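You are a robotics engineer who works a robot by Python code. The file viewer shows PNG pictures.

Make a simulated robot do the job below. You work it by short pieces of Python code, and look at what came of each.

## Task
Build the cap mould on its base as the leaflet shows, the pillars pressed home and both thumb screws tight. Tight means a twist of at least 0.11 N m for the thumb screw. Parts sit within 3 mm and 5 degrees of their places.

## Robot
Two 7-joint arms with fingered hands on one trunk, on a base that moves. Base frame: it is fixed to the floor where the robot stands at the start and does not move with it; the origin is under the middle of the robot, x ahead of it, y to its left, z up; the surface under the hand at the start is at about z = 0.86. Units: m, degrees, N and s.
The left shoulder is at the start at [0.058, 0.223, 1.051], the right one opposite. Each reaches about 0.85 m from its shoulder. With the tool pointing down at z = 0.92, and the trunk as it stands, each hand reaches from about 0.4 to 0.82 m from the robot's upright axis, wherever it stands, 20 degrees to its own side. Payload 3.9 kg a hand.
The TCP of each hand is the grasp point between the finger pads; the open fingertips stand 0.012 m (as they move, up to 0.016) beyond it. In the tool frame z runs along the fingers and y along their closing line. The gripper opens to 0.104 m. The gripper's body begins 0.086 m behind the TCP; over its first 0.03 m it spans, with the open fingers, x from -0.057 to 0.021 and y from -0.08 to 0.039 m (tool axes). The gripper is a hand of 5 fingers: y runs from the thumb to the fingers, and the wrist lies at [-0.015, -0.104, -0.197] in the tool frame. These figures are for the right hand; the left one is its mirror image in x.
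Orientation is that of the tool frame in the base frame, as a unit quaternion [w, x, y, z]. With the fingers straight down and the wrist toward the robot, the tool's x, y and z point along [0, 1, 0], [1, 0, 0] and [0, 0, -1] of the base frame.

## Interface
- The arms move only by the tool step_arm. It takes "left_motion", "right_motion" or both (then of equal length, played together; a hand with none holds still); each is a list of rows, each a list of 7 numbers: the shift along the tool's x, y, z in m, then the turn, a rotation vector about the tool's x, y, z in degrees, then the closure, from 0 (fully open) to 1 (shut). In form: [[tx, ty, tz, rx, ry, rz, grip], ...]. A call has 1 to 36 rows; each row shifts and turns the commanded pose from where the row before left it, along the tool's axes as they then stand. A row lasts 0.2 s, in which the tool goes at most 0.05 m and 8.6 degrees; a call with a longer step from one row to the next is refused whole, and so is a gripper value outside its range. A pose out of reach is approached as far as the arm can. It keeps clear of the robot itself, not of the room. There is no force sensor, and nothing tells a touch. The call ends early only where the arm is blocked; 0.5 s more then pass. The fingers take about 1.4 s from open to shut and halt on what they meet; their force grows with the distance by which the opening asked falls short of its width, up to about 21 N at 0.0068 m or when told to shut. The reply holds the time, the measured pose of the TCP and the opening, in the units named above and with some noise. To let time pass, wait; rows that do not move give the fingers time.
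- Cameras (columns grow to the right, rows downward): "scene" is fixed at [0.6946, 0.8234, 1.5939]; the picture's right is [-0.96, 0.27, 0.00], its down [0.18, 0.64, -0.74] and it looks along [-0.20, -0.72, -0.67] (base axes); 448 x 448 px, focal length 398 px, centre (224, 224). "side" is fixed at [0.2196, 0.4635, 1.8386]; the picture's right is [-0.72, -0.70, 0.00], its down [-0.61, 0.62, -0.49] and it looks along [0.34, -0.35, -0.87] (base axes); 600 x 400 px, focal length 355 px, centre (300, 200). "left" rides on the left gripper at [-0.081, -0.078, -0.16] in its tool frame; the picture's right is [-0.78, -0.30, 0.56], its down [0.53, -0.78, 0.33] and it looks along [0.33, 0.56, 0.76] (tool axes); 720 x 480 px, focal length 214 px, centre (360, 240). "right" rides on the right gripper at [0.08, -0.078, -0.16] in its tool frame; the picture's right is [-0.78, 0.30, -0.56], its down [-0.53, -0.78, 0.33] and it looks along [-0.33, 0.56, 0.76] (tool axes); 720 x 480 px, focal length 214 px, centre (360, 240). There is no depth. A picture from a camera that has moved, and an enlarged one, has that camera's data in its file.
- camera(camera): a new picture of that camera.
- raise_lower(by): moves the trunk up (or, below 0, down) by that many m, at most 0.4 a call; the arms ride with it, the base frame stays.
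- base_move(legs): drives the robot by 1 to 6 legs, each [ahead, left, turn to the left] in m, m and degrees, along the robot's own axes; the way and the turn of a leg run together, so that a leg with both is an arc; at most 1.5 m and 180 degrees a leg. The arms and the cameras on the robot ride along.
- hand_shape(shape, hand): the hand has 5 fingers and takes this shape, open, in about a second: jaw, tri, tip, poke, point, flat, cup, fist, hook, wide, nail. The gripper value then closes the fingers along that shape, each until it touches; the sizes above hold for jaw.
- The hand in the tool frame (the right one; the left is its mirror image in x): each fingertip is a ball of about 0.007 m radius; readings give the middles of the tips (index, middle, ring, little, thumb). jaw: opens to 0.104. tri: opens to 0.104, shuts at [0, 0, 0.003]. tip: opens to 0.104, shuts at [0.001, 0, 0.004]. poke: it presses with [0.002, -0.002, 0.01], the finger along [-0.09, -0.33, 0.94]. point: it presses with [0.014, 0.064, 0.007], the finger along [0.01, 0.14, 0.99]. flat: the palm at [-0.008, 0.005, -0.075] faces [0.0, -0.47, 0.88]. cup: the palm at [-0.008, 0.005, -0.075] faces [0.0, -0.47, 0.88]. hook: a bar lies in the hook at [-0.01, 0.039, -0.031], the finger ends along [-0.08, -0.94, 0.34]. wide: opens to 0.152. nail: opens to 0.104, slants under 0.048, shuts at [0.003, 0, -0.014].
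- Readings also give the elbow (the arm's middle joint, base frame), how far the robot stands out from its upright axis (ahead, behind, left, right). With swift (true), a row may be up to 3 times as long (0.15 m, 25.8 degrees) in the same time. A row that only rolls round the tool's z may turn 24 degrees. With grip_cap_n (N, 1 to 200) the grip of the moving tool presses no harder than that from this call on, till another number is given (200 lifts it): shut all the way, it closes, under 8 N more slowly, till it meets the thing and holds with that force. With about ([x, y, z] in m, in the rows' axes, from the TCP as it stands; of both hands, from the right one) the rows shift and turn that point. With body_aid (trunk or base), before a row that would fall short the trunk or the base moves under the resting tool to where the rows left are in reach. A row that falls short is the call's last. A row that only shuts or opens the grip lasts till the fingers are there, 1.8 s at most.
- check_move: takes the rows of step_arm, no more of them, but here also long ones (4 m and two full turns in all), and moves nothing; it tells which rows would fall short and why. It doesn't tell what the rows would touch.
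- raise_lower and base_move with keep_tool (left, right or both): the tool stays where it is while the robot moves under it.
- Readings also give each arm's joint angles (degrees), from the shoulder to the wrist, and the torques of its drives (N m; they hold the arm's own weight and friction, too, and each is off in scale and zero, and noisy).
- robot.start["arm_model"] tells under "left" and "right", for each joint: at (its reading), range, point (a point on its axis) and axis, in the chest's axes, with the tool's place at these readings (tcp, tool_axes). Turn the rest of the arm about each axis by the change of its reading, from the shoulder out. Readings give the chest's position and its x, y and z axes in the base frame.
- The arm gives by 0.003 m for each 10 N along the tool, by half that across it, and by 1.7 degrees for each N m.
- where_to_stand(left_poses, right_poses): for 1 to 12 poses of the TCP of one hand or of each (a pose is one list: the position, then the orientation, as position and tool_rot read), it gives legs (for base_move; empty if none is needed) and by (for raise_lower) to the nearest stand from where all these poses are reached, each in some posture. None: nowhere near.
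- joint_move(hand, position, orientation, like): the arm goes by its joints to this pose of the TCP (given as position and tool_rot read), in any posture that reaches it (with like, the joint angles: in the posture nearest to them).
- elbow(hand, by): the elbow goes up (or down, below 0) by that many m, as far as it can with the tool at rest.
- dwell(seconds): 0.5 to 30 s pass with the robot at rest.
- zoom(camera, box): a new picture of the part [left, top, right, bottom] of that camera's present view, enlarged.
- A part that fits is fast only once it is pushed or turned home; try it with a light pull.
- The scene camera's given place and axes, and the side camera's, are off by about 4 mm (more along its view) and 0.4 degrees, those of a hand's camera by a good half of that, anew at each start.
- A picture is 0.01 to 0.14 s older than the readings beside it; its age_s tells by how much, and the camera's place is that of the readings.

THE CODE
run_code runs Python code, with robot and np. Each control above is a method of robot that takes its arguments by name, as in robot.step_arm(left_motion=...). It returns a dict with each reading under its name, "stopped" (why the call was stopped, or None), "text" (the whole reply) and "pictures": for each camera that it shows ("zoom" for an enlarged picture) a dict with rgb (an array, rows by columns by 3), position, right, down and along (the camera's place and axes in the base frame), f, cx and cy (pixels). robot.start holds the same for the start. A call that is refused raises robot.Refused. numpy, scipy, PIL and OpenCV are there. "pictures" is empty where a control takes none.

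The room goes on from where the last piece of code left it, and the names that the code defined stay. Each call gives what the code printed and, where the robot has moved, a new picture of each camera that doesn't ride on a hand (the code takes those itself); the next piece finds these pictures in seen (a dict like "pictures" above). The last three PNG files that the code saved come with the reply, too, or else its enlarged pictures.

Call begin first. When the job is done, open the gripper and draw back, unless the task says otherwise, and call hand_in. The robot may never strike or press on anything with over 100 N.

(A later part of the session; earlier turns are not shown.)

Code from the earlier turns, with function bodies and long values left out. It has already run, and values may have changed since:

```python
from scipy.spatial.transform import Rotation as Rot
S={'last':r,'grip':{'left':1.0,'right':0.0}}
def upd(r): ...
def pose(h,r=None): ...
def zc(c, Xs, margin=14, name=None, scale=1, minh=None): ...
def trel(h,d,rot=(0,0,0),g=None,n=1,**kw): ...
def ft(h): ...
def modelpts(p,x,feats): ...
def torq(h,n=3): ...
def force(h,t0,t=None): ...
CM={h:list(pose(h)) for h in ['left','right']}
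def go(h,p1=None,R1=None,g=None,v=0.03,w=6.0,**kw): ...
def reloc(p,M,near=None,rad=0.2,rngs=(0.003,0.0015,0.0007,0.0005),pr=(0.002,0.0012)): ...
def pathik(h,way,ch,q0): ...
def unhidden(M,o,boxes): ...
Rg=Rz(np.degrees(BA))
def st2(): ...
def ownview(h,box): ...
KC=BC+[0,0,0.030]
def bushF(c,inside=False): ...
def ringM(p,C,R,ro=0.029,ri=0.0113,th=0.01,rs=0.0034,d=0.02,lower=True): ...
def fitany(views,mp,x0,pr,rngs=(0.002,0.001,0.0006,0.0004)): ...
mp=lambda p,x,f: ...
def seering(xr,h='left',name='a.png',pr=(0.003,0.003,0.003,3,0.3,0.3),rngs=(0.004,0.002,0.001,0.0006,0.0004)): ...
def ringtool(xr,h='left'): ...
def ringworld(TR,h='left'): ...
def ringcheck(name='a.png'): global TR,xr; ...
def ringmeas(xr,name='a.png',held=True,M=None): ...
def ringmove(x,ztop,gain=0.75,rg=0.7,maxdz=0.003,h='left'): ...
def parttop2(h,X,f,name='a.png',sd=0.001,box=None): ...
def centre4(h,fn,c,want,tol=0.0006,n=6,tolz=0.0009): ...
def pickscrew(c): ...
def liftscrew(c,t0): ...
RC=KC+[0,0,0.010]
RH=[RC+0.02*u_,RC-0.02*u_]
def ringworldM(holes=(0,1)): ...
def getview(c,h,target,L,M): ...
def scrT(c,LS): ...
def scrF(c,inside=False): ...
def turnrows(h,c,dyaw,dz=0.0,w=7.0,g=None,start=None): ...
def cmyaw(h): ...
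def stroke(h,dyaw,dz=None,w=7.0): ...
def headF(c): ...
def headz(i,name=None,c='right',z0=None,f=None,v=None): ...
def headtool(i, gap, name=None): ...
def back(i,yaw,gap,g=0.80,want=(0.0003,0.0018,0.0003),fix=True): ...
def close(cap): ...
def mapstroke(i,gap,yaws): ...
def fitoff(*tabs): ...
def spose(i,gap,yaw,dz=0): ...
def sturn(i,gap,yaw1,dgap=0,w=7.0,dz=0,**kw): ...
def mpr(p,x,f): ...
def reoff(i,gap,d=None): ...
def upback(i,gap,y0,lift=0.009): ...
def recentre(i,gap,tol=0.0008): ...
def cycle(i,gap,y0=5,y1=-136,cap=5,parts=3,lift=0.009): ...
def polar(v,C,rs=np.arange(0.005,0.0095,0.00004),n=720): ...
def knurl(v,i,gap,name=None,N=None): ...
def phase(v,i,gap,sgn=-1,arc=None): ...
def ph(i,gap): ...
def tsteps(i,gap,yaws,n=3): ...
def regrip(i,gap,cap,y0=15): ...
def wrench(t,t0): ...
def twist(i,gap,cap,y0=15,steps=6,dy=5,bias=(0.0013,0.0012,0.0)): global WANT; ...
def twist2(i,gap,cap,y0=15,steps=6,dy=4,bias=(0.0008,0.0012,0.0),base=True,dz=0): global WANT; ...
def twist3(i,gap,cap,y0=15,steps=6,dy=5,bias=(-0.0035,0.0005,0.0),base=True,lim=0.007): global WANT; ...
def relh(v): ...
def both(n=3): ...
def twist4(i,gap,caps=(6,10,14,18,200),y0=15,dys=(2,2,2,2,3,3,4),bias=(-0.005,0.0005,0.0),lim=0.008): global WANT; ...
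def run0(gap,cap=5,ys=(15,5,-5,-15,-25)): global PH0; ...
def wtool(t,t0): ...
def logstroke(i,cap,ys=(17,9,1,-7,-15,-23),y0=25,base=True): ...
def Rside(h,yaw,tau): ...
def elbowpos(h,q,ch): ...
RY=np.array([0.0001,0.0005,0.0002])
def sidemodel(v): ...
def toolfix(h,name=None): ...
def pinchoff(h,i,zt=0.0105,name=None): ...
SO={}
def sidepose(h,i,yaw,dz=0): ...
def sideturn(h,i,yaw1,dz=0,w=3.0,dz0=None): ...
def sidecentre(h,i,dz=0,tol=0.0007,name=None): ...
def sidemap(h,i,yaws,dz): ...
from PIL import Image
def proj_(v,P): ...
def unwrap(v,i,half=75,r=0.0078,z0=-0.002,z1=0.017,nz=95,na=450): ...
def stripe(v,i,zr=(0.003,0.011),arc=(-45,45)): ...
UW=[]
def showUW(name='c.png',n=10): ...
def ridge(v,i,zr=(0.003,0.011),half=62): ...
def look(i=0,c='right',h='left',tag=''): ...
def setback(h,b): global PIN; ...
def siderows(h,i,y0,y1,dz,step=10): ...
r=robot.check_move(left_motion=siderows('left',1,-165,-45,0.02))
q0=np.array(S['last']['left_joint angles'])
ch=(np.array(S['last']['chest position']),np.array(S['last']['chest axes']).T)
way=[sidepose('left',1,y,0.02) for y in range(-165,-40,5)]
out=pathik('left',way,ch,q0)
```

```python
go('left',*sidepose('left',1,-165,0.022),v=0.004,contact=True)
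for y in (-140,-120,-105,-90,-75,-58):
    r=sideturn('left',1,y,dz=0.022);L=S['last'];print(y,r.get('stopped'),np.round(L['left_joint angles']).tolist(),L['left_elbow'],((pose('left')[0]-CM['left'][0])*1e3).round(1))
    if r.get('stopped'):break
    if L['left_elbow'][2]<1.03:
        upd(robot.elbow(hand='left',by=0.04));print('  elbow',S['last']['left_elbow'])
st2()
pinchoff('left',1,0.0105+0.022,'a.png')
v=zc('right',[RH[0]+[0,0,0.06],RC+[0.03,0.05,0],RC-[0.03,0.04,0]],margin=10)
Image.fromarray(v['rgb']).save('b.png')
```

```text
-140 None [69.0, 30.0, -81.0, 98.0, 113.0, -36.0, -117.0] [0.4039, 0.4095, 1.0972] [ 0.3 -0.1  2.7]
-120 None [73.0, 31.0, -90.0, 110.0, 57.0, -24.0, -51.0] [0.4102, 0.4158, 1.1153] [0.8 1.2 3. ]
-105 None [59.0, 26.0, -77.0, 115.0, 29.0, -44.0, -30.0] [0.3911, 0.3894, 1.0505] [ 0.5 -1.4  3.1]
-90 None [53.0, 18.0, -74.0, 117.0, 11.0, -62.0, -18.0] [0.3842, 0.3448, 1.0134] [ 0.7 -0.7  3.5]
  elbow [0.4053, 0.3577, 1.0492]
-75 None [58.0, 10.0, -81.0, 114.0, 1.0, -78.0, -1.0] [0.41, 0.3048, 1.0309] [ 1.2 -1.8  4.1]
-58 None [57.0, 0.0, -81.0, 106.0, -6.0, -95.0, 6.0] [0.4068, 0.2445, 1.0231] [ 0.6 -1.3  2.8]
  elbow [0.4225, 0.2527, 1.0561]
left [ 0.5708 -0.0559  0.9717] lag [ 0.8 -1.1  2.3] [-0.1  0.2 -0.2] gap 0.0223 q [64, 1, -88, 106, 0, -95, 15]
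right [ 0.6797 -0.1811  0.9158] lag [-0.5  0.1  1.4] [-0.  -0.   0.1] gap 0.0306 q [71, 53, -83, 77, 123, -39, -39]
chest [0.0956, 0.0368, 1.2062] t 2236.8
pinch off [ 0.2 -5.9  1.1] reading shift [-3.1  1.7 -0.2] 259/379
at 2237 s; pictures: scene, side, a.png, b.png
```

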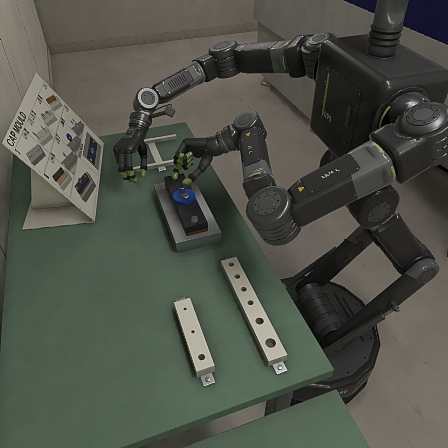

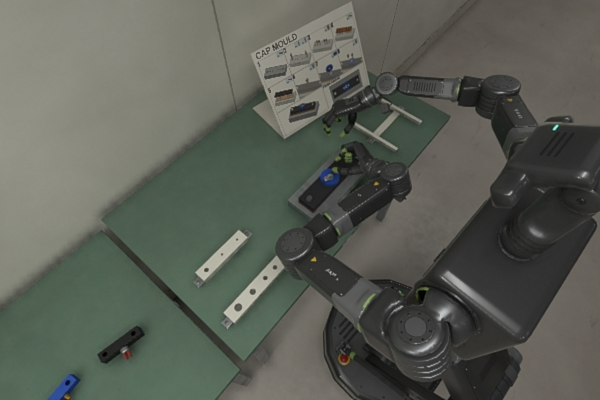

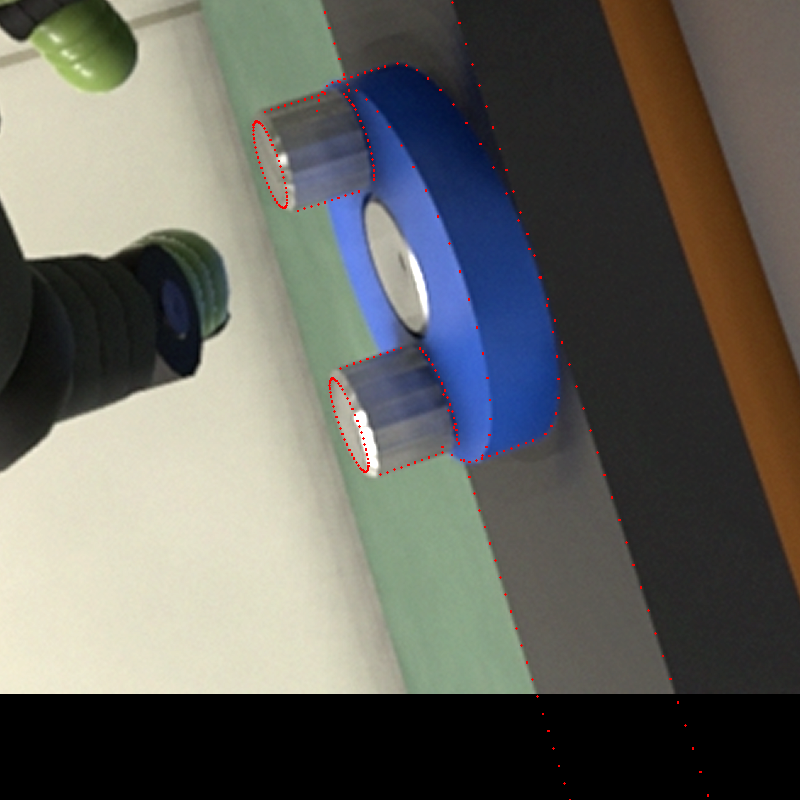

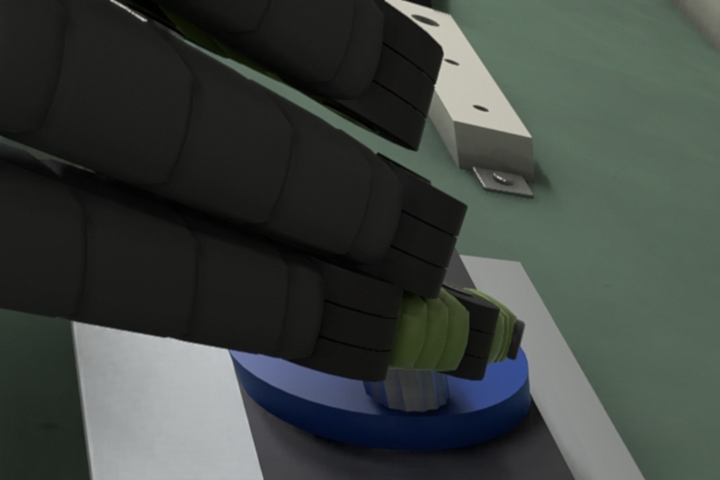

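```python
SO_A=[c.copy() for c in SO['left']]
sidecentre('left',1,0.022)
go('left',*sidepose('left',1,-58,0.013),v=0.003,contact=True);upd(robot.dwell(seconds=0.5))
tab=sidemap('left',1,[-58,-70,-82,-94,-104],0.013)
print((tab[:,1:]*1e3).round(1))
SO['left']=[np.polyfit(tab[:,0],tab[:,k+1],1) for k in range(3)];print(SO)
pinchoff('left',1,0.0105+0.013,'a.png')
v=zc('right',[RH[0]+[0,0,0.06],RC+[0.03,0.05,0],RC-[0.03,0.04,0]],margin=10)
Image.fromarray(v['rgb']).save('b.png')
```

```text
pinch off [ 0.2 -5.9  1.2] reading shift [-3.1  1.7 -0.2] 261/379
pinch off [-0.2 -1.6  0.1] reading shift [-2.5  0.8 -0.9] 274/377
pinch off [-0.3 -1.6  0.3] reading shift [-2.6  0.9 -0.9] 276/377
pinch off [-0.1  0.3 -0.1] reading shift [-3.5  1.2 -0.2] 278/377
pinch off [ 0.4 -0.2  0.2] reading shift [-3.   0.7 -0.8] 246/375
    -58 [64.0, 2.0, -89.0, 106.0, -1.0, -94.0, 16.0] [0.4238, 0.2565, 1.0554]
pinch off [-0.   1.5 -0.3] reading shift [-2.2  1.1  0.2] 261/380
    -70 [65.0, 10.0, -90.0, 112.0, 2.0, -83.0, 12.0] [0.4269, 0.2977, 1.0626]
pinch off [0.4 2.5 0.2] reading shift [-2.7  2.6  0.1] 291/385
    -82 [68.0, 17.0, -91.0, 116.0, 6.0, -69.0, 7.0] [0.4258, 0.3356, 1.0778]
pinch off [0.4 3.2 0.2] reading shift [-2.2  3.4 -0.3] 262/385
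    -94 [70.0, 23.0, -92.0, 117.0, 11.0, -52.0, 1.0] [0.424, 0.3722, 1.0966]
pinch off [0.9 4.  1. ] reading shift [-1.4  3.3 -0.2] 264/389
    -104 [74.0, 28.0, -95.0, 116.0, 17.0, -38.0, -6.0] [0.4198, 0.3975, 1.1195]
[[ 2.4 -0.2 -2.2]
 [ 2.4 -1.5 -1.6]
 [ 1.5 -2.1 -2.1]
 [ 1.2 -2.4 -2.1]
 [ 0.3 -2.9 -2.9]]
{'left': [array([0.    , 0.0053]), array([0.0001, 0.0026]), array([ 0.    , -0.0009])]}
pinch off [0.9 4.  1. ] reading shift [-1.5  3.3 -0.1] 269/389
at 2245 s; pictures: scene, side, a.png, b.png
```

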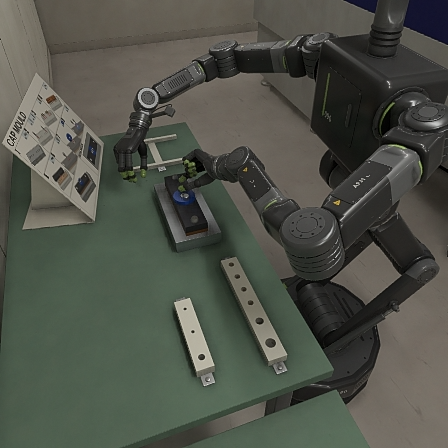

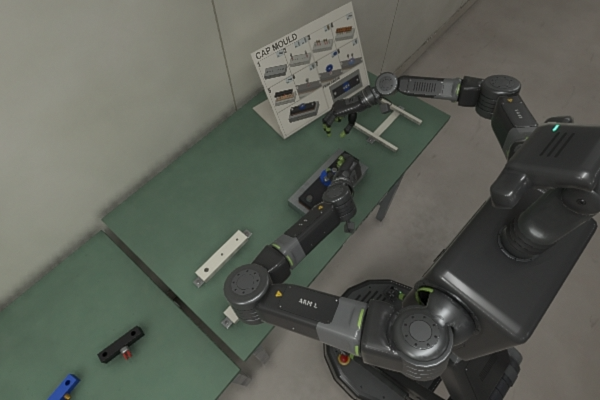

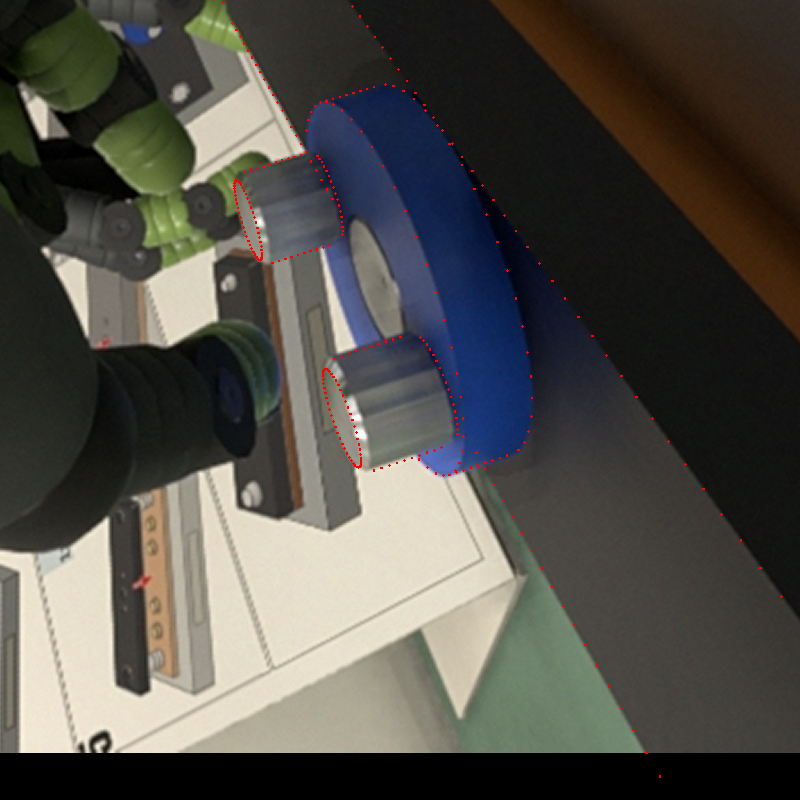

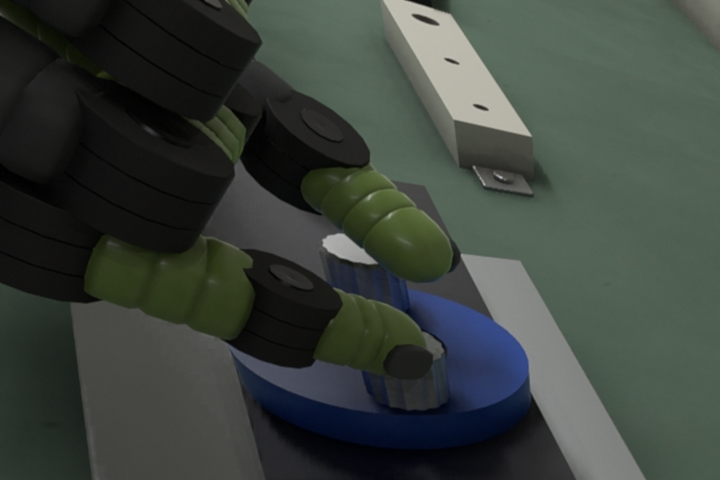

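```python
def ownlook(i=1,h='left',tag=''):
    w=ownview(h,[250,170,550,370]);M=sidemodel(w);M=unhidden(M,w['position'],[((RC,Rg),[-0.02,-0.02,-0.011],[0.02,0.02,-0.001]),((KC,Rg),[-0.028,-0.114,-0.03],[0.028,0.114,-0.001])])
    w=reloc(w,M,RC,rngs=(0.003,0.0015,0.001,0.0006,0.0005),pr=(0.003,0.003))
    v=dict(ownview(h,[335,200,455,280]));v.update({k:w[k] for k in('position','right','down','along')})
    Mk=modelpts(v,np.array([*(RH[i]+RY),0,0]),[('arc',0.0138,0.0068,0,353),('sil',0.002,0.012,0.0078),('arc',0.0002,0.0077,-60,60)])
    v=reloc(v,Mk,RH[i],rngs=(0.0006,0.0004),pr=(0.0003,0.0003))
    UW.append(unwrap(v,i)[2]);S['v']=v;r=ridge(v,i,half=50);print(tag,'ridge',r,w['q'],v['q']);return r
sideturn('left',1,-58,dz=0.013);pinchoff('left',1,0.0105+0.013)
t00=torq('left',2)
go('left',*sidepose('left',1,-58,0.006),v=0.003,contact=True);upd(robot.dwell(seconds=0.5));print(force('left',t00).round(1))
pinchoff('left',1,0.0105+0.006)
go('left',*sidepose('left',1,-58,0.0),v=0.002,contact=True);upd(robot.dwell(seconds=0.5));print(force('left',t00).round(1))
pinchoff('left',1,0.0105,'a.png')
UW.clear();ownlook();ownlook();showUW();Image.fromarray(S['v']['rgb']).save('b.png')
```

```text
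pinch off [0.1 0.1 0.4] reading shift [-3.   1.4 -0.7] 241/377
[-0.5  0.2  0.3]
pinch off [0.7 0.  0.1] reading shift [-3.6  1.8 -0.9] 267/374
[-1.2  0.3  0.5]
pinch off [ 0.1 -0.4 -0.1] reading shift [-3.5  1.7 -0.7] 243/375
 ridge (13.2, 0.35, 99) 236/375 31/42
 ridge (13.1, 0.35, 99) 238/375 30/42
at 2253 s; pictures: scene, side, a.png, c.png, b.png
```

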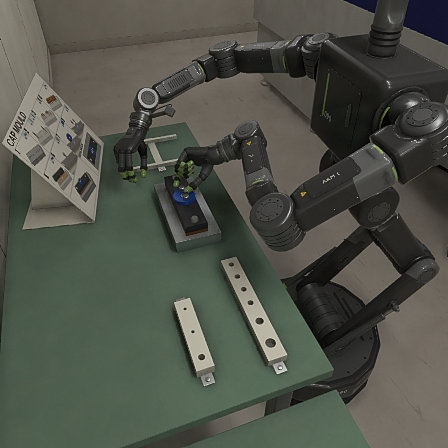

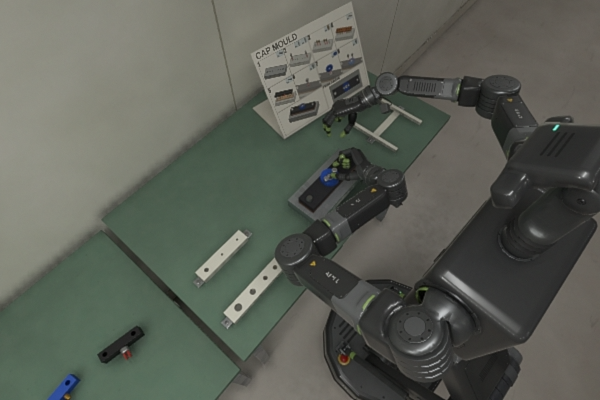

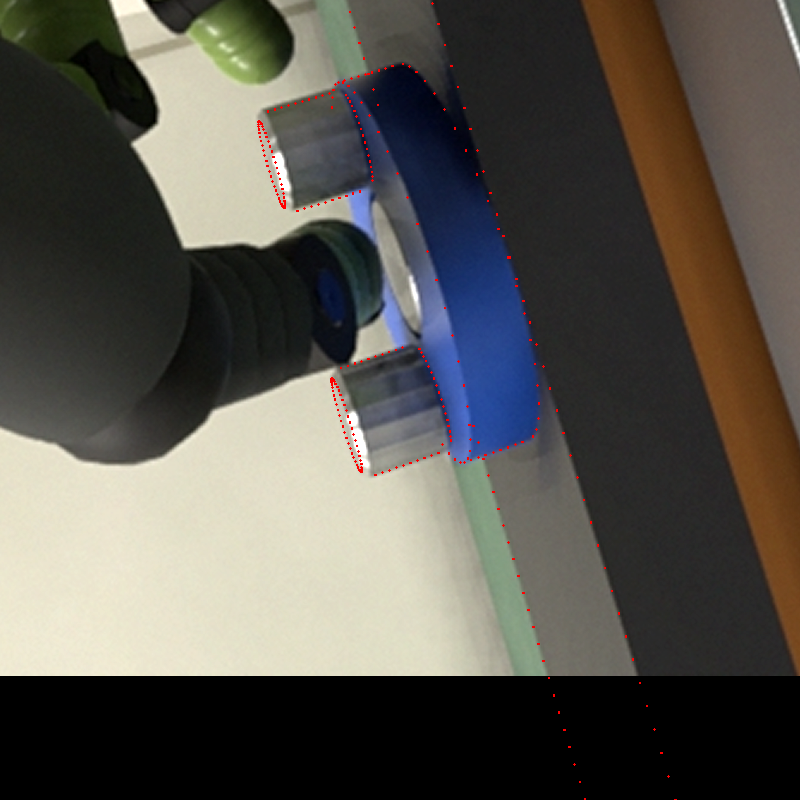

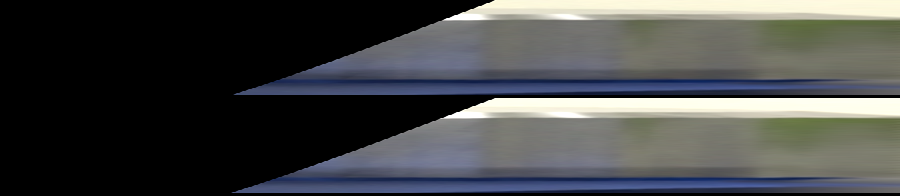

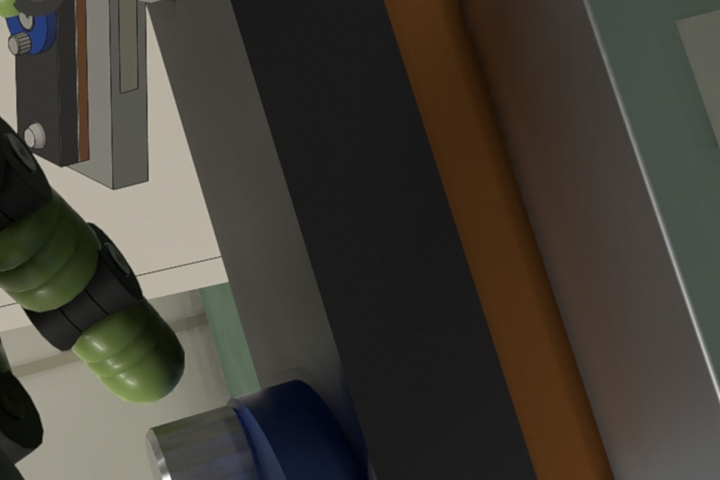

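```python
def ownlook(i=1,h='left',tag=''):
    w=ownview(h,[250,170,550,370]);M=sidemodel(w);M=unhidden(M,w['position'],[((RC,Rg),[-0.02,-0.02,-0.011],[0.02,0.02,-0.001]),((KC,Rg),[-0.028,-0.114,-0.03],[0.028,0.114,-0.001])])
    w=reloc(w,M,RC,rngs=(0.003,0.0015,0.001,0.0006,0.0005),pr=(0.003,0.003))
    v=dict(ownview(h,[308,242,428,322]));v.update({k:w[k] for k in('position','right','down','along')})
    Mk=modelpts(v,np.array([*(RH[i]+RY),0,0]),[('arc',0.0138,0.0068,0,353),('sil',0.002,0.012,0.0078),('arc',0.0002,0.0077,-60,60)])
    v=reloc(v,Mk,RH[i],rngs=(0.0006,0.0004),pr=(0.0003,0.0003))
    UW.append(unwrap(v,i)[2]);S['v']=v;r=ridge(v,i,half=50);print(tag,'ridge',r,w['q'],v['q']);return r
UW.clear();ownlook();t0=torq('left',3)
print(close(6));ft('left');print(close(200));ft('left');ownlook();print(wtool(torq('left',2),t0).round(3))
LOG1=[]
for y in (-66,-74,-80,-86,-92,-98):
    sideturn('left',1,y);t1=torq('left',2);W=wtool(t1,t0);LOG1.append((y,W));print(y,W.round(3));ft('left');ownlook()
    if S['last']['left_finger_gap']<0.0068 or np.linalg.norm(W[:3])>12:break
showUW();Image.fromarray(S['v']['rgb']).save('a.png')
v=zc('right',[RH[0]+[0,0,0.04],RC+[0.03,0.05,0],RC-[0.03,0.04,0]],margin=10)
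Image.fromarray(v['rgb']).save('b.png')
```

```text
ridge (11.9, 0.25, 99) 244/375 64/87
0.007
gap 0.007 [[-0.9, 11.4, 3.0], [8.2, -2.8, -57.4], [0.0, -15.0, 2.7]] t 2256.9
0.0078
gap 0.0078 [[-1.6, 10.3, 4.5], [8.2, -2.3, -59.7], [0.0, -14.0, 3.0]] t 2258.4
 ridge (13.2, 0.25, 82) 232/373 52/87
[-1.582  1.854 -1.567  0.039]
-66 [-3.145  2.618 -1.143  0.065]
gap 0.0074 [[-0.3, 11.2, 4.1], [8.2, -2.3, -59.7], [-0.1, -13.3, 3.4]] t 2261.7
 ridge (13.7, 0.22, 79) 248/376 48/87
-74 [-3.003  3.859 -1.509  0.109]
gap 0.0073 [[-0.3, 11.2, 4.1], [8.2, -2.3, -59.7], [-1.8, -12.2, 2.3]] t 2263.8
 ridge (14.5, 0.39, 64) 245/380 61/87
-80 [-2.853  4.687 -1.415  0.177]
gap 0.0073 [[-1.5, 10.7, 3.6], [8.2, -2.3, -59.7], [-0.6, -11.6, 2.7]] t 2265.9
 ridge (10.1, 0.24, 64) 249/382 65/87
-86 [-3.224  3.73  -1.395  0.255]
gap 0.008 [[-1.5, 10.7, 3.6], [8.2, -2.3, -59.7], [-1.4, -11.8, 1.5]] t 2267.9
 ridge (3.9, 0.33, 66) 245/380 57/87
-92 [-2.823  1.492 -1.094  0.333]
gap 0.0072 [[-2.2, 9.4, 4.1], [8.2, -2.3, -59.7], [-0.4, -13.5, 3.3]] t 2269.8
 ridge (0.7, 0.38, 64) 248/379 58/87
-98 [-2.942  1.74  -1.886  0.399]
gap 0.0072 [[-2.2, 9.4, 4.1], [8.2, -2.3, -59.7], [-0.4, -13.5, 3.3]] t 2271.7
 ridge (21.6, 0.33, 69) 241/379 65/87
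at 2272 s; pictures: scene, side, c.png, a.png, b.png
```

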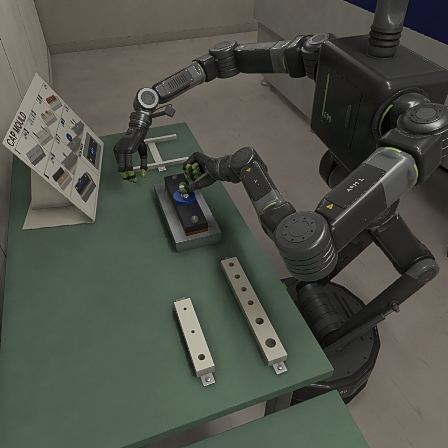

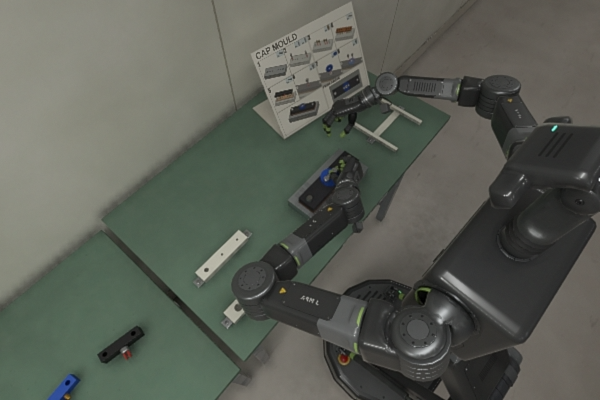

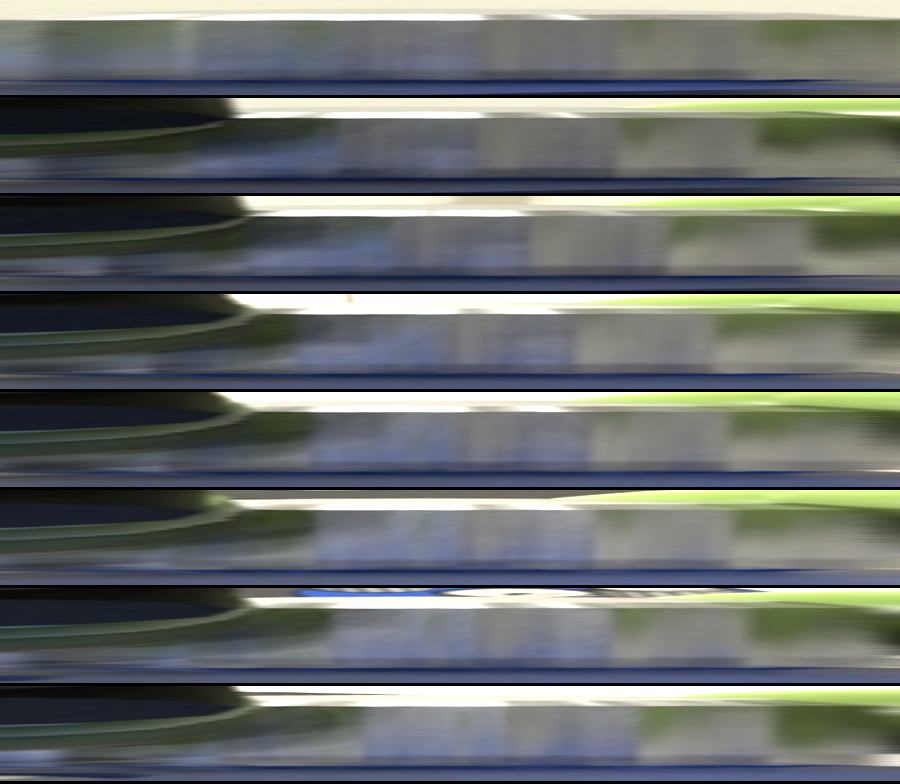

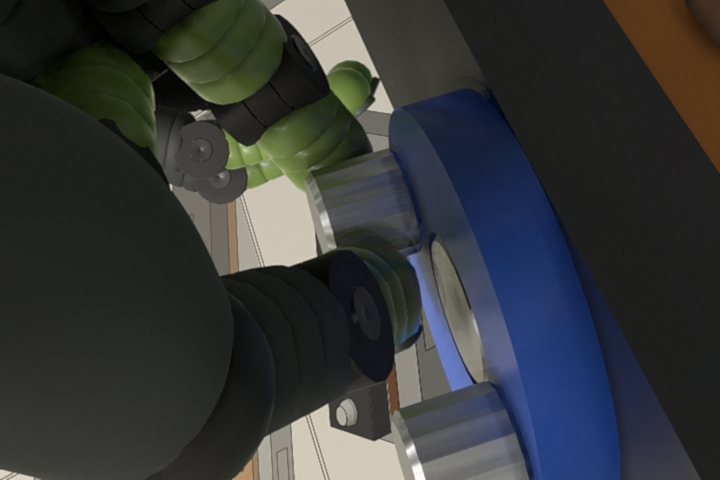

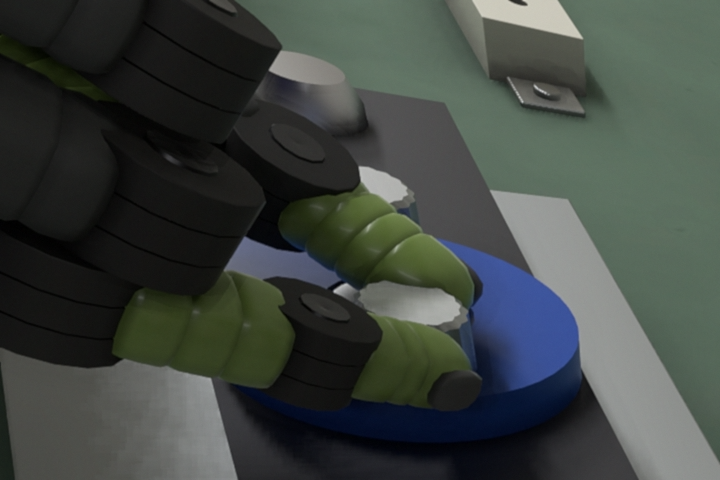

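```python
tl=torq('left',5)
trel('left',[0,0,0],g=0.76,contact=True);upd(robot.dwell(seconds=0.5));tu=torq('left',5)
print((tl-tu).round(3));print(wtool(tl,tu).round(3));ft('left');ownlook()
sideturn('left',1,-80)
go('left',*sidepose('left',1,-80,0.013),v=0.003,contact=True)
sideturn('left',1,-55,dz=0.013);sideturn('left',1,-58,dz=0.013);t0b=torq('left',3);BL={}
for y,W in LOG1:
    sideturn('left',1,y,dz=0.013);t1=torq('left',2);BL[y]=wtool(t1,t0b);print(y,BL[y].round(3),'net',(W-BL[y]).round(3))
look(1);look(0);st2()
```

```text
[-0.85  -1.776 -0.65   1.578  0.352  0.75   0.014]
[-1.761  1.857 -2.05   0.204]
gap 0.0251 [[0.4, 20.4, 3.7], [8.9, -3.7, -47.4], [0.2, -20.1, 3.2]] t 2278.9
 ridge (11.7, 0.27, 99) 159/377 33/87
-66 [0.004 0.223 0.336 0.015] net [-3.149  2.395 -1.479  0.049]
-74 [-0.108  0.674  1.208  0.027] net [-2.896  3.185 -2.717  0.081]
-80 [-0.241  0.662  1.178  0.072] net [-2.612  4.025 -2.593  0.104]
-86 [-0.414  0.664  1.168  0.079] net [-2.81   3.065 -2.563  0.177]
-92 [-0.666  0.099  0.927  0.168] net [-2.157  1.393 -2.021  0.164]
-98 [-0.865 -0.287 -0.27   0.175] net [-2.077  2.027 -1.617  0.224]
 ridge (0.5, 0.62, 66)
 ridge (4.2, 0.66, 55)
left [ 0.5674 -0.0491  0.9618] lag [-0.3 -0.8  2.9] [-0.   0.4 -0.1] gap 0.0251 q [72, 24, -94, 116, 13, -47, -1]
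right [ 0.6796 -0.1811  0.9158] lag [-0.6  0.1  1.4] [-0.  -0.   0.1] gap 0.0306 q [71, 53, -82, 77, 123, -39, -40]
chest [0.0952, 0.0395, 1.2074] t 2298.8
at 2299 s; pictures: scene, side, 4868_zoom.png, 4870_zoom.png, 4871_zoom.png
```

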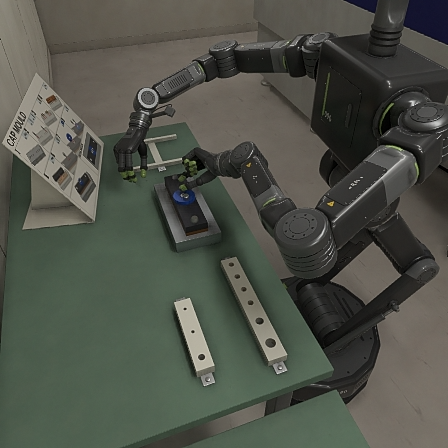

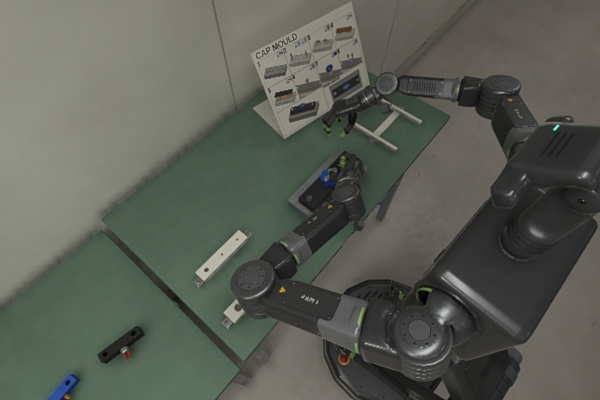

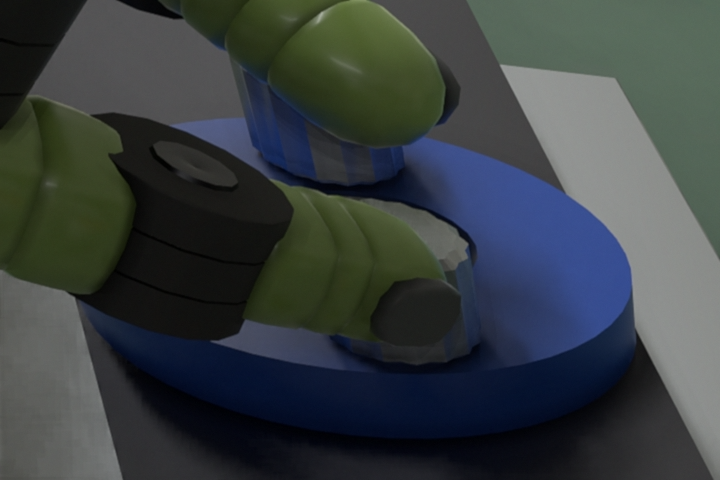

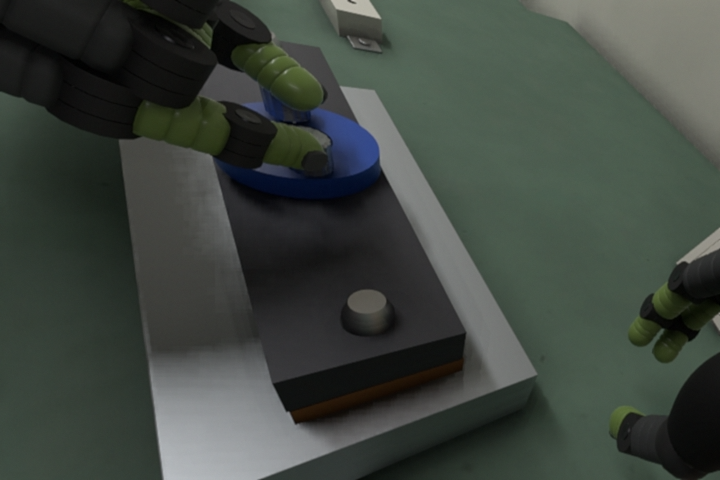

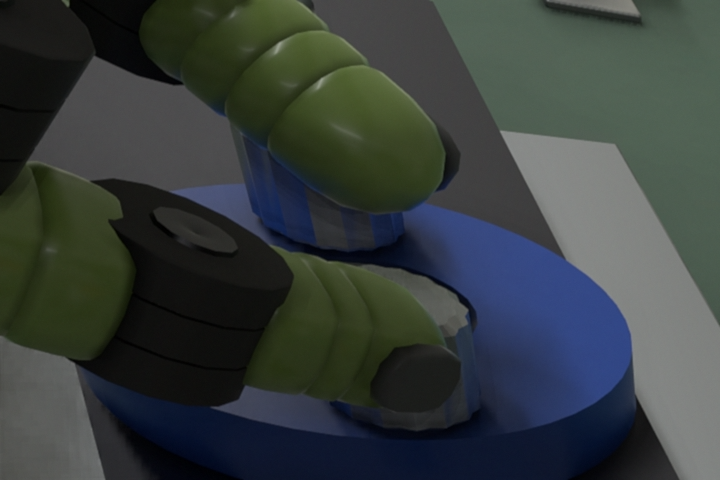

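```python
sideturn('left',1,-55,dz=0.013);sideturn('left',1,-58,dz=0.013);sidecentre('left',1,0.013)
go('left',*sidepose('left',1,-58,0.0),v=0.003,contact=True);upd(robot.dwell(seconds=0.5));sidecentre('left',1,0.0)
UW.clear();ownlook();t0=torq('left',3)
print(close(6));ft('left');print(close(200));ft('left');ownlook();print(wtool(torq('left',2),t0).round(3))
for y in (-66,-74,-80,-86,-92,-98):
    sideturn('left',1,y);t1=torq('left',2);W=wtool(t1,t0)-BL[y];print(y,W.round(3));ft('left');ownlook()
    if S['last']['left_finger_gap']<0.0055 or np.linalg.norm(W[:3])>9:break
showUW();Image.fromarray(S['v']['rgb']).save('a.png')
v=zc('right',[RH[0]+[0,0,0.04],RC+[0.03,0.05,0],RC-[0.03,0.04,0]],margin=10)
Image.fromarray(v['rgb']).save('b.png')
tl=torq('left',5)
trel('left',[0,0,0],g=0.76,contact=True);upd(robot.dwell(seconds=0.5));tu=torq('left',5)
print((tl-tu).round(3));print(wtool(tl,tu).round(3));ft('left');ownlook()
```

```text
pinch off [-0.6  0.2 -0.1] reading shift [-2.9  1.9 -0.5] 243/375
pinch off [-0.7 -0.3 -0.3] reading shift [-2.7  1.3 -0. ] 249/374
pinch off [-0.8 -0.4 -0.2] reading shift [-2.8  1.3  0. ] 240/374
pinch off [1.3 0.4 0.7] reading shift [-2.9  1.6  0.2] 249/374
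pinch off [ 0.2 -0.1 -0.4] reading shift [-2.7  1.  -0.5] 241/375
 ridge (0.8, 0.23, 99) 240/375 64/87
0.0115
gap 0.0115 [[-2.3, 11.4, 4.2], [8.9, -3.4, -57.9], [-0.2, -15.2, 2.3]] t 2310.5
0.0082
gap 0.0082 [[-3.0, 10.8, 4.0], [9.4, -1.8, -58.9], [-0.3, -13.6, 2.9]] t 2312.0
 ridge (7.9, 0.35, 62) 245/375 52/87
[-1.059 -0.278 -0.036  0.023]
-66 [-2.661  1.085 -1.033  0.108]
gap 0.0077 [[-3.0, 10.8, 4.0], [9.4, -1.8, -58.9], [-1.7, -13.7, 2.9]] t 2315.1
 ridge (5.9, 0.35, 62) 237/377 55/87
-74 [-3.243  2.755 -1.514  0.122]
gap 0.0077 [[-1.6, 10.9, 4.4], [9.4, -1.8, -58.9], [-2.0, -13.4, 2.0]] t 2317.2
 ridge (22.1, 0.3, 78) 250/381 58/87
-80 [-3.356  3.492 -2.232  0.058]
gap 0.0078 [[-1.2, 10.8, 3.9], [9.4, -1.8, -58.9], [-1.3, -13.1, 1.6]] t 2319.3
 ridge (4.2, 0.19, 75) 240/381 66/87
-86 [-3.579  0.844 -5.569  0.189]
gap 0.0077 [[-1.2, 10.8, 3.9], [9.4, -1.8, -58.9], [-1.2, -11.9, 1.7]] t 2321.1
 ridge (1.8, 0.38, 64) 249/380 66/87
-92 [-4.207  2.27  -4.385  0.177]
gap 0.0081 [[-1.2, 10.8, 3.9], [9.4, -1.8, -58.9], [-1.2, -11.9, 1.7]] t 2323.0
 ridge (21.3, 0.34, 65) 252/378 63/87
-98 [-4.587  1.452 -6.164  0.253]
gap 0.008 [[-1.2, 10.8, 3.9], [9.4, -1.8, -58.9], [-1.2, -11.9, 1.7]] t 2324.9
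 ridge (15.9, 0.33, 65) 238/379 59/87
[-2.166 -2.372 -1.658  3.346  0.854  1.116  0.12 ]
[-4.307  1.17  -6.289  0.24 ]
gap 0.0272 [[-0.1, 19.7, 3.9], [8.0, -4.0, -47.0], [0.8, -19.9, 2.9]] t 2332.1
 ridge (6.3, 0.35, 99) 202/376 66/87
at 2332 s; pictures: scene, side, c.png, a.png, b.png
```

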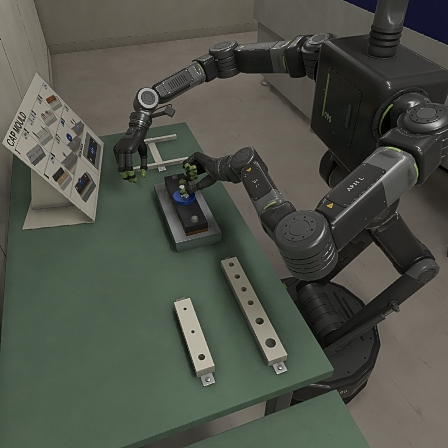

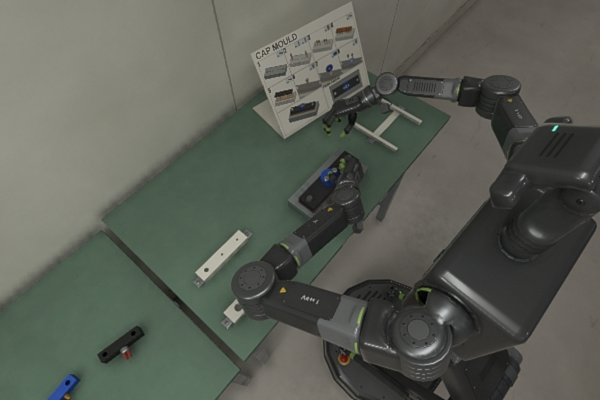

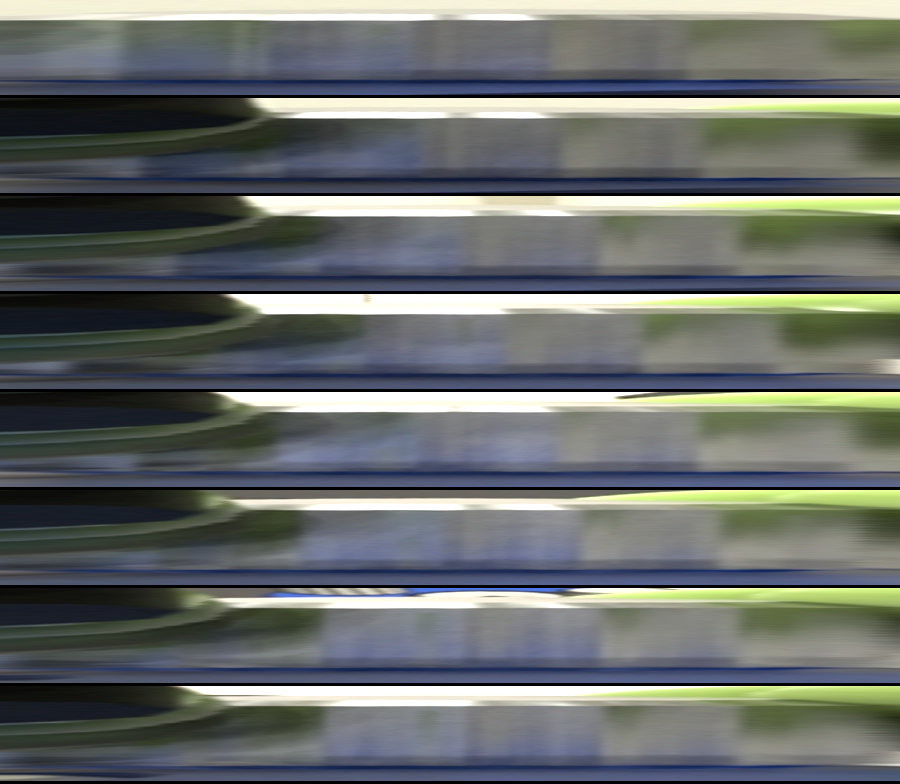

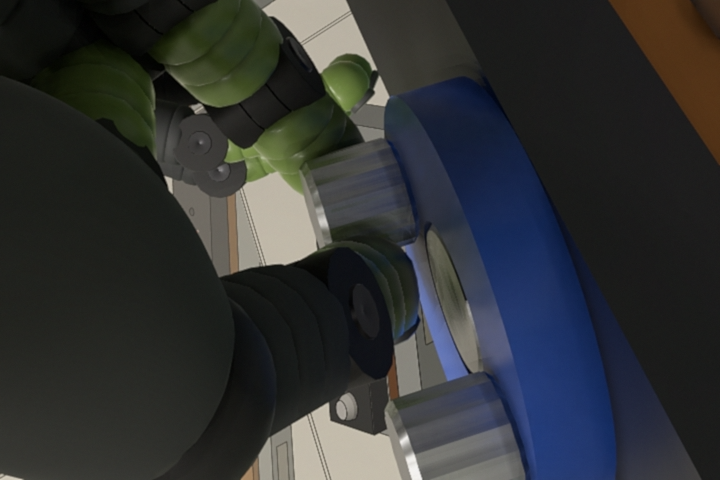

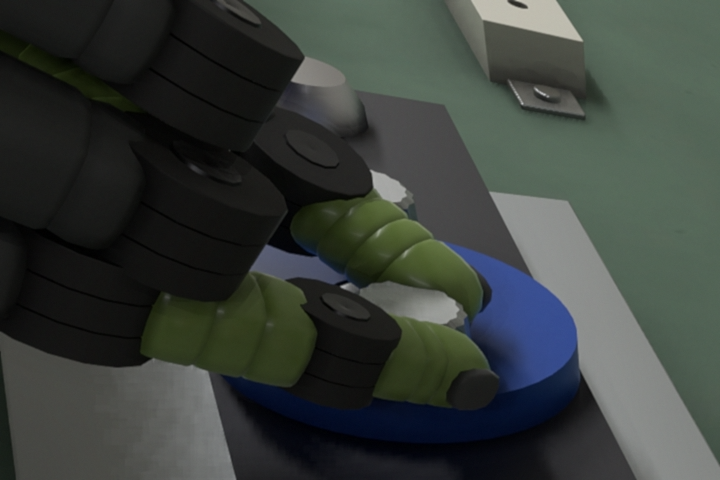

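```python
sideturn('left',1,-88)
go('left',*sidepose('left',1,-88,0.022),v=0.003,contact=True)
sideturn('left',1,-110,dz=0.022);SO_B=[c.copy() for c in SO['left']];SO['left']=[c.copy() for c in SO_A]
go('left',*sidepose('left',0,-110,0.022),v=0.008,g=0.72,contact=True)
r=sideturn('left',0,-135,dz=0.022);r=sideturn('left',0,-125,dz=0.022);st2();print(S['last']['left_elbow'])
sidecentre('left',0,0.022)
go('left',*sidepose('left',0,-125,0.012),v=0.003,contact=True)
tab=sidemap('left',0,[-125,-137,-149,-160,-173],0.012)
print((tab[:,1:]*1e3).round(1));print([[round(float(np.polyval(c,y))*1e3,1) for c in SO['left']] for y in tab[:,0]])
look(0);look(1)
pinchoff('left',0,0.0105+0.012,'a.png')
```

```text
left [ 0.5647 -0.0102  0.9704] lag [-0.3 -1.8  0.8] [ 0.   0.3 -0. ] gap 0.0307 q [97, 33, -119, 111, 34, 0, -17]
right [ 0.679  -0.1797  0.9153] lag [-1.2  1.5  0.9] [-0.  -0.   0.1] gap 0.0306 q [71, 53, -82, 77, 123, -39, -40]
chest [0.0965, 0.0386, 1.2065] t 2342.5
[0.4168, 0.4268, 1.226]
pinch off [-0.6 -2.5  0.6] reading shift [-0.5  3.7  0.6] 286/458
pinch off [-0.9 -0.6  0.5] reading shift [-0.6  2.6 -2. ] 277/462
pinch off [-0.3 -0.2 -0.7] reading shift [-0.9  3.2 -1.3] 306/462
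pinch off [0.1 0.1 0.3] reading shift [-1.1  4.3 -0.1] 300/459
pinch off [ 0.   0.8 -0.4] reading shift [-2.3  3.4 -0.6] 259/457
    -125 [95.0, 34.0, -119.0, 110.0, 33.0, 0.0, -18.0] [0.4139, 0.4297, 1.2162]
pinch off [0.1 0.8 0.3] reading shift [-0.9  2.8 -0.3] 253/465
    -137 [104.0, 28.0, -131.0, 102.0, 30.0, 21.0, -14.0] [0.425, 0.401, 1.2594]
pinch off [ 0.4  1.2 -0.1] reading shift [ 0.1  3.8 -0.7] 305/486
    -149 [106.0, 24.0, -134.0, 93.0, 21.0, 38.0, -8.0] [0.4315, 0.3823, 1.2634]
pinch off [0.4 0.6 0.6] reading shift [ 0.4  3.6 -0.6] 324/486
    -160 [103.0, 22.0, -130.0, 84.0, 10.0, 52.0, -2.0] [0.4387, 0.3728, 1.2448]
pinch off [-0.1  0.9  0.5] reading shift [ 0.9  1.1 -0.2] 274/460
    -173 [99.0, 17.0, -127.0, 71.0, 2.0, 69.0, -2.0] [0.4498, 0.3425, 1.224]
[[ 1.4 -2.8 -1. ]
 [ 0.9 -2.4 -1.7]
 [ 0.2 -2.4 -1.3]
 [-0.1 -1.5 -1.9]
 [-0.1 -1.3 -1.8]]
[[1.4, -2.0, -1.4], [1.0, -1.6, -1.3], [0.6, -1.2, -1.3], [0.2, -0.9, -1.3], [-0.2, -0.5, -1.2]]
 ridge (5.5, 0.63, 123)
 ridge (15.7, 0.64, 123)
pinch off [-0.1  0.9  0.5] reading shift [ 0.9  1.1 -0.2] 272/460
at 2351 s; pictures: scene, side, a.png
```

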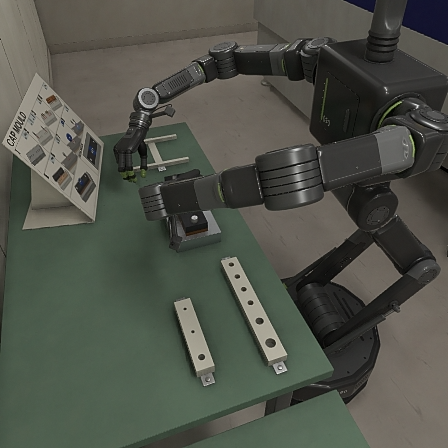

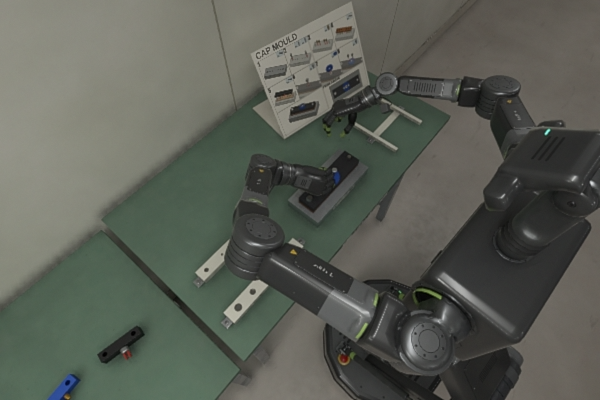

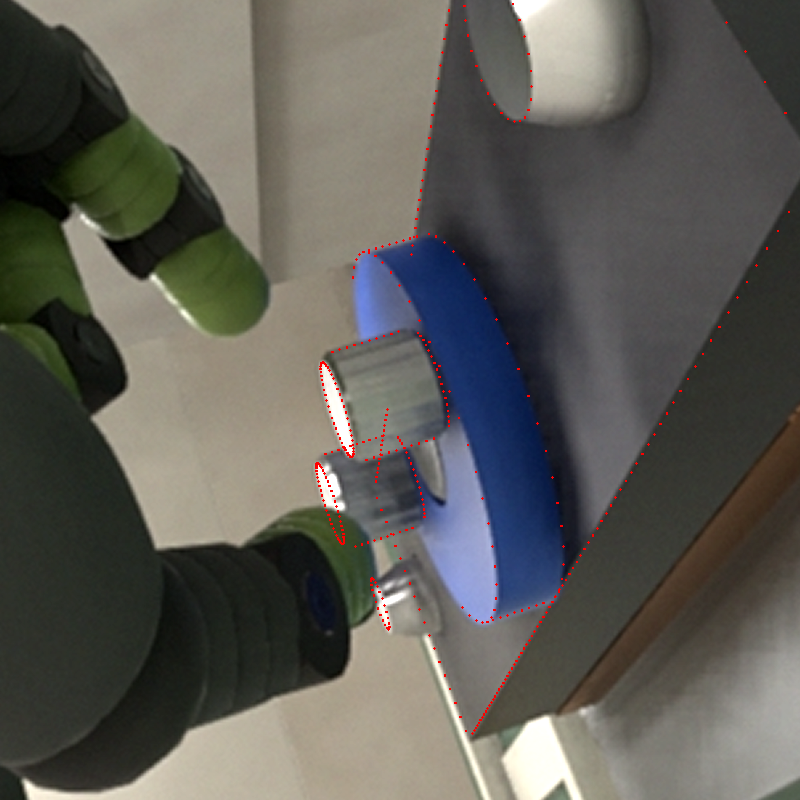

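```python
SO['left']=[np.polyfit(tab[:,0],tab[:,k+1],1) for k in range(3)]
sideturn('left',0,-127,dz=0.012);sideturn('left',0,-130,dz=0.012)
go('left',*sidepose('left',0,-130,0.0),v=0.003,contact=True);upd(robot.dwell(seconds=0.5));pinchoff('left',0,0.0105)
t0b=torq('left',3);BL0={};ys=(-138,-146,-152,-158,-164,-170)
for y in ys:
    sideturn('left',0,y);BL0[y]=wtool(torq('left',2),t0b);print(y,BL0[y].round(3));pinchoff('left',0,0.0105)
sideturn('left',0,-127);sideturn('left',0,-130);pinchoff('left',0,0.0105,'a.png');st2()
```

```text
pinch off [-0.4  0.1  1.3] reading shift [-0.7  3.7 -0.9] 227/452
-138 [ 0.839 -0.306 -0.854 -0.053]
pinch off [-0.1 -0.7  1.2] reading shift [-0.2  3.4 -1. ] 210/459
-146 [ 1.633 -0.707 -2.014 -0.135]
pinch off [ 0.4 -0.6  0.9] reading shift [ 1.2  2.8 -0.2] 229/465
-152 [ 2.226 -0.727 -2.468 -0.159]
pinch off [-0.2 -0.4  0.9] reading shift [ 1.4  3.  -0.2] 213/486
-158 [ 2.503 -0.628 -2.555 -0.175]
pinch off [0.3 0.7 0.7] reading shift [ 0.8  3.4 -1. ] 257/466
-164 [ 2.604 -0.945 -3.508 -0.212]
pinch off [-3.1 -5.6 -0.4] reading shift [-1.2 -3.2 -2.1] 95/462
-170 [ 2.716 -1.297 -4.305 -0.216]
pinch off [-0.4  0.9  0.1] reading shift [ 1.5  2.7 -0.5] 245/458
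pinch off [-0.4  0.3  1. ] reading shift [-0.   3.8  0.1] 227/450
left [ 0.5647 -0.0072  0.9492] lag [-1.4 -0.8  2.2] [-0.2 -0.  -0.4] gap 0.0307 q [97, 33, -120, 107, 9, 8, 5]
right [ 0.6805 -0.181   0.9152] lag [0.3 0.2 0.8] [-0.  -0.   0.1] gap 0.0306 q [73, 54, -83, 78, 123, -40, -38]
chest [0.0976, 0.0396, 1.1941] t 2378.8
at 2379 s; pictures: scene, side, a.png
```

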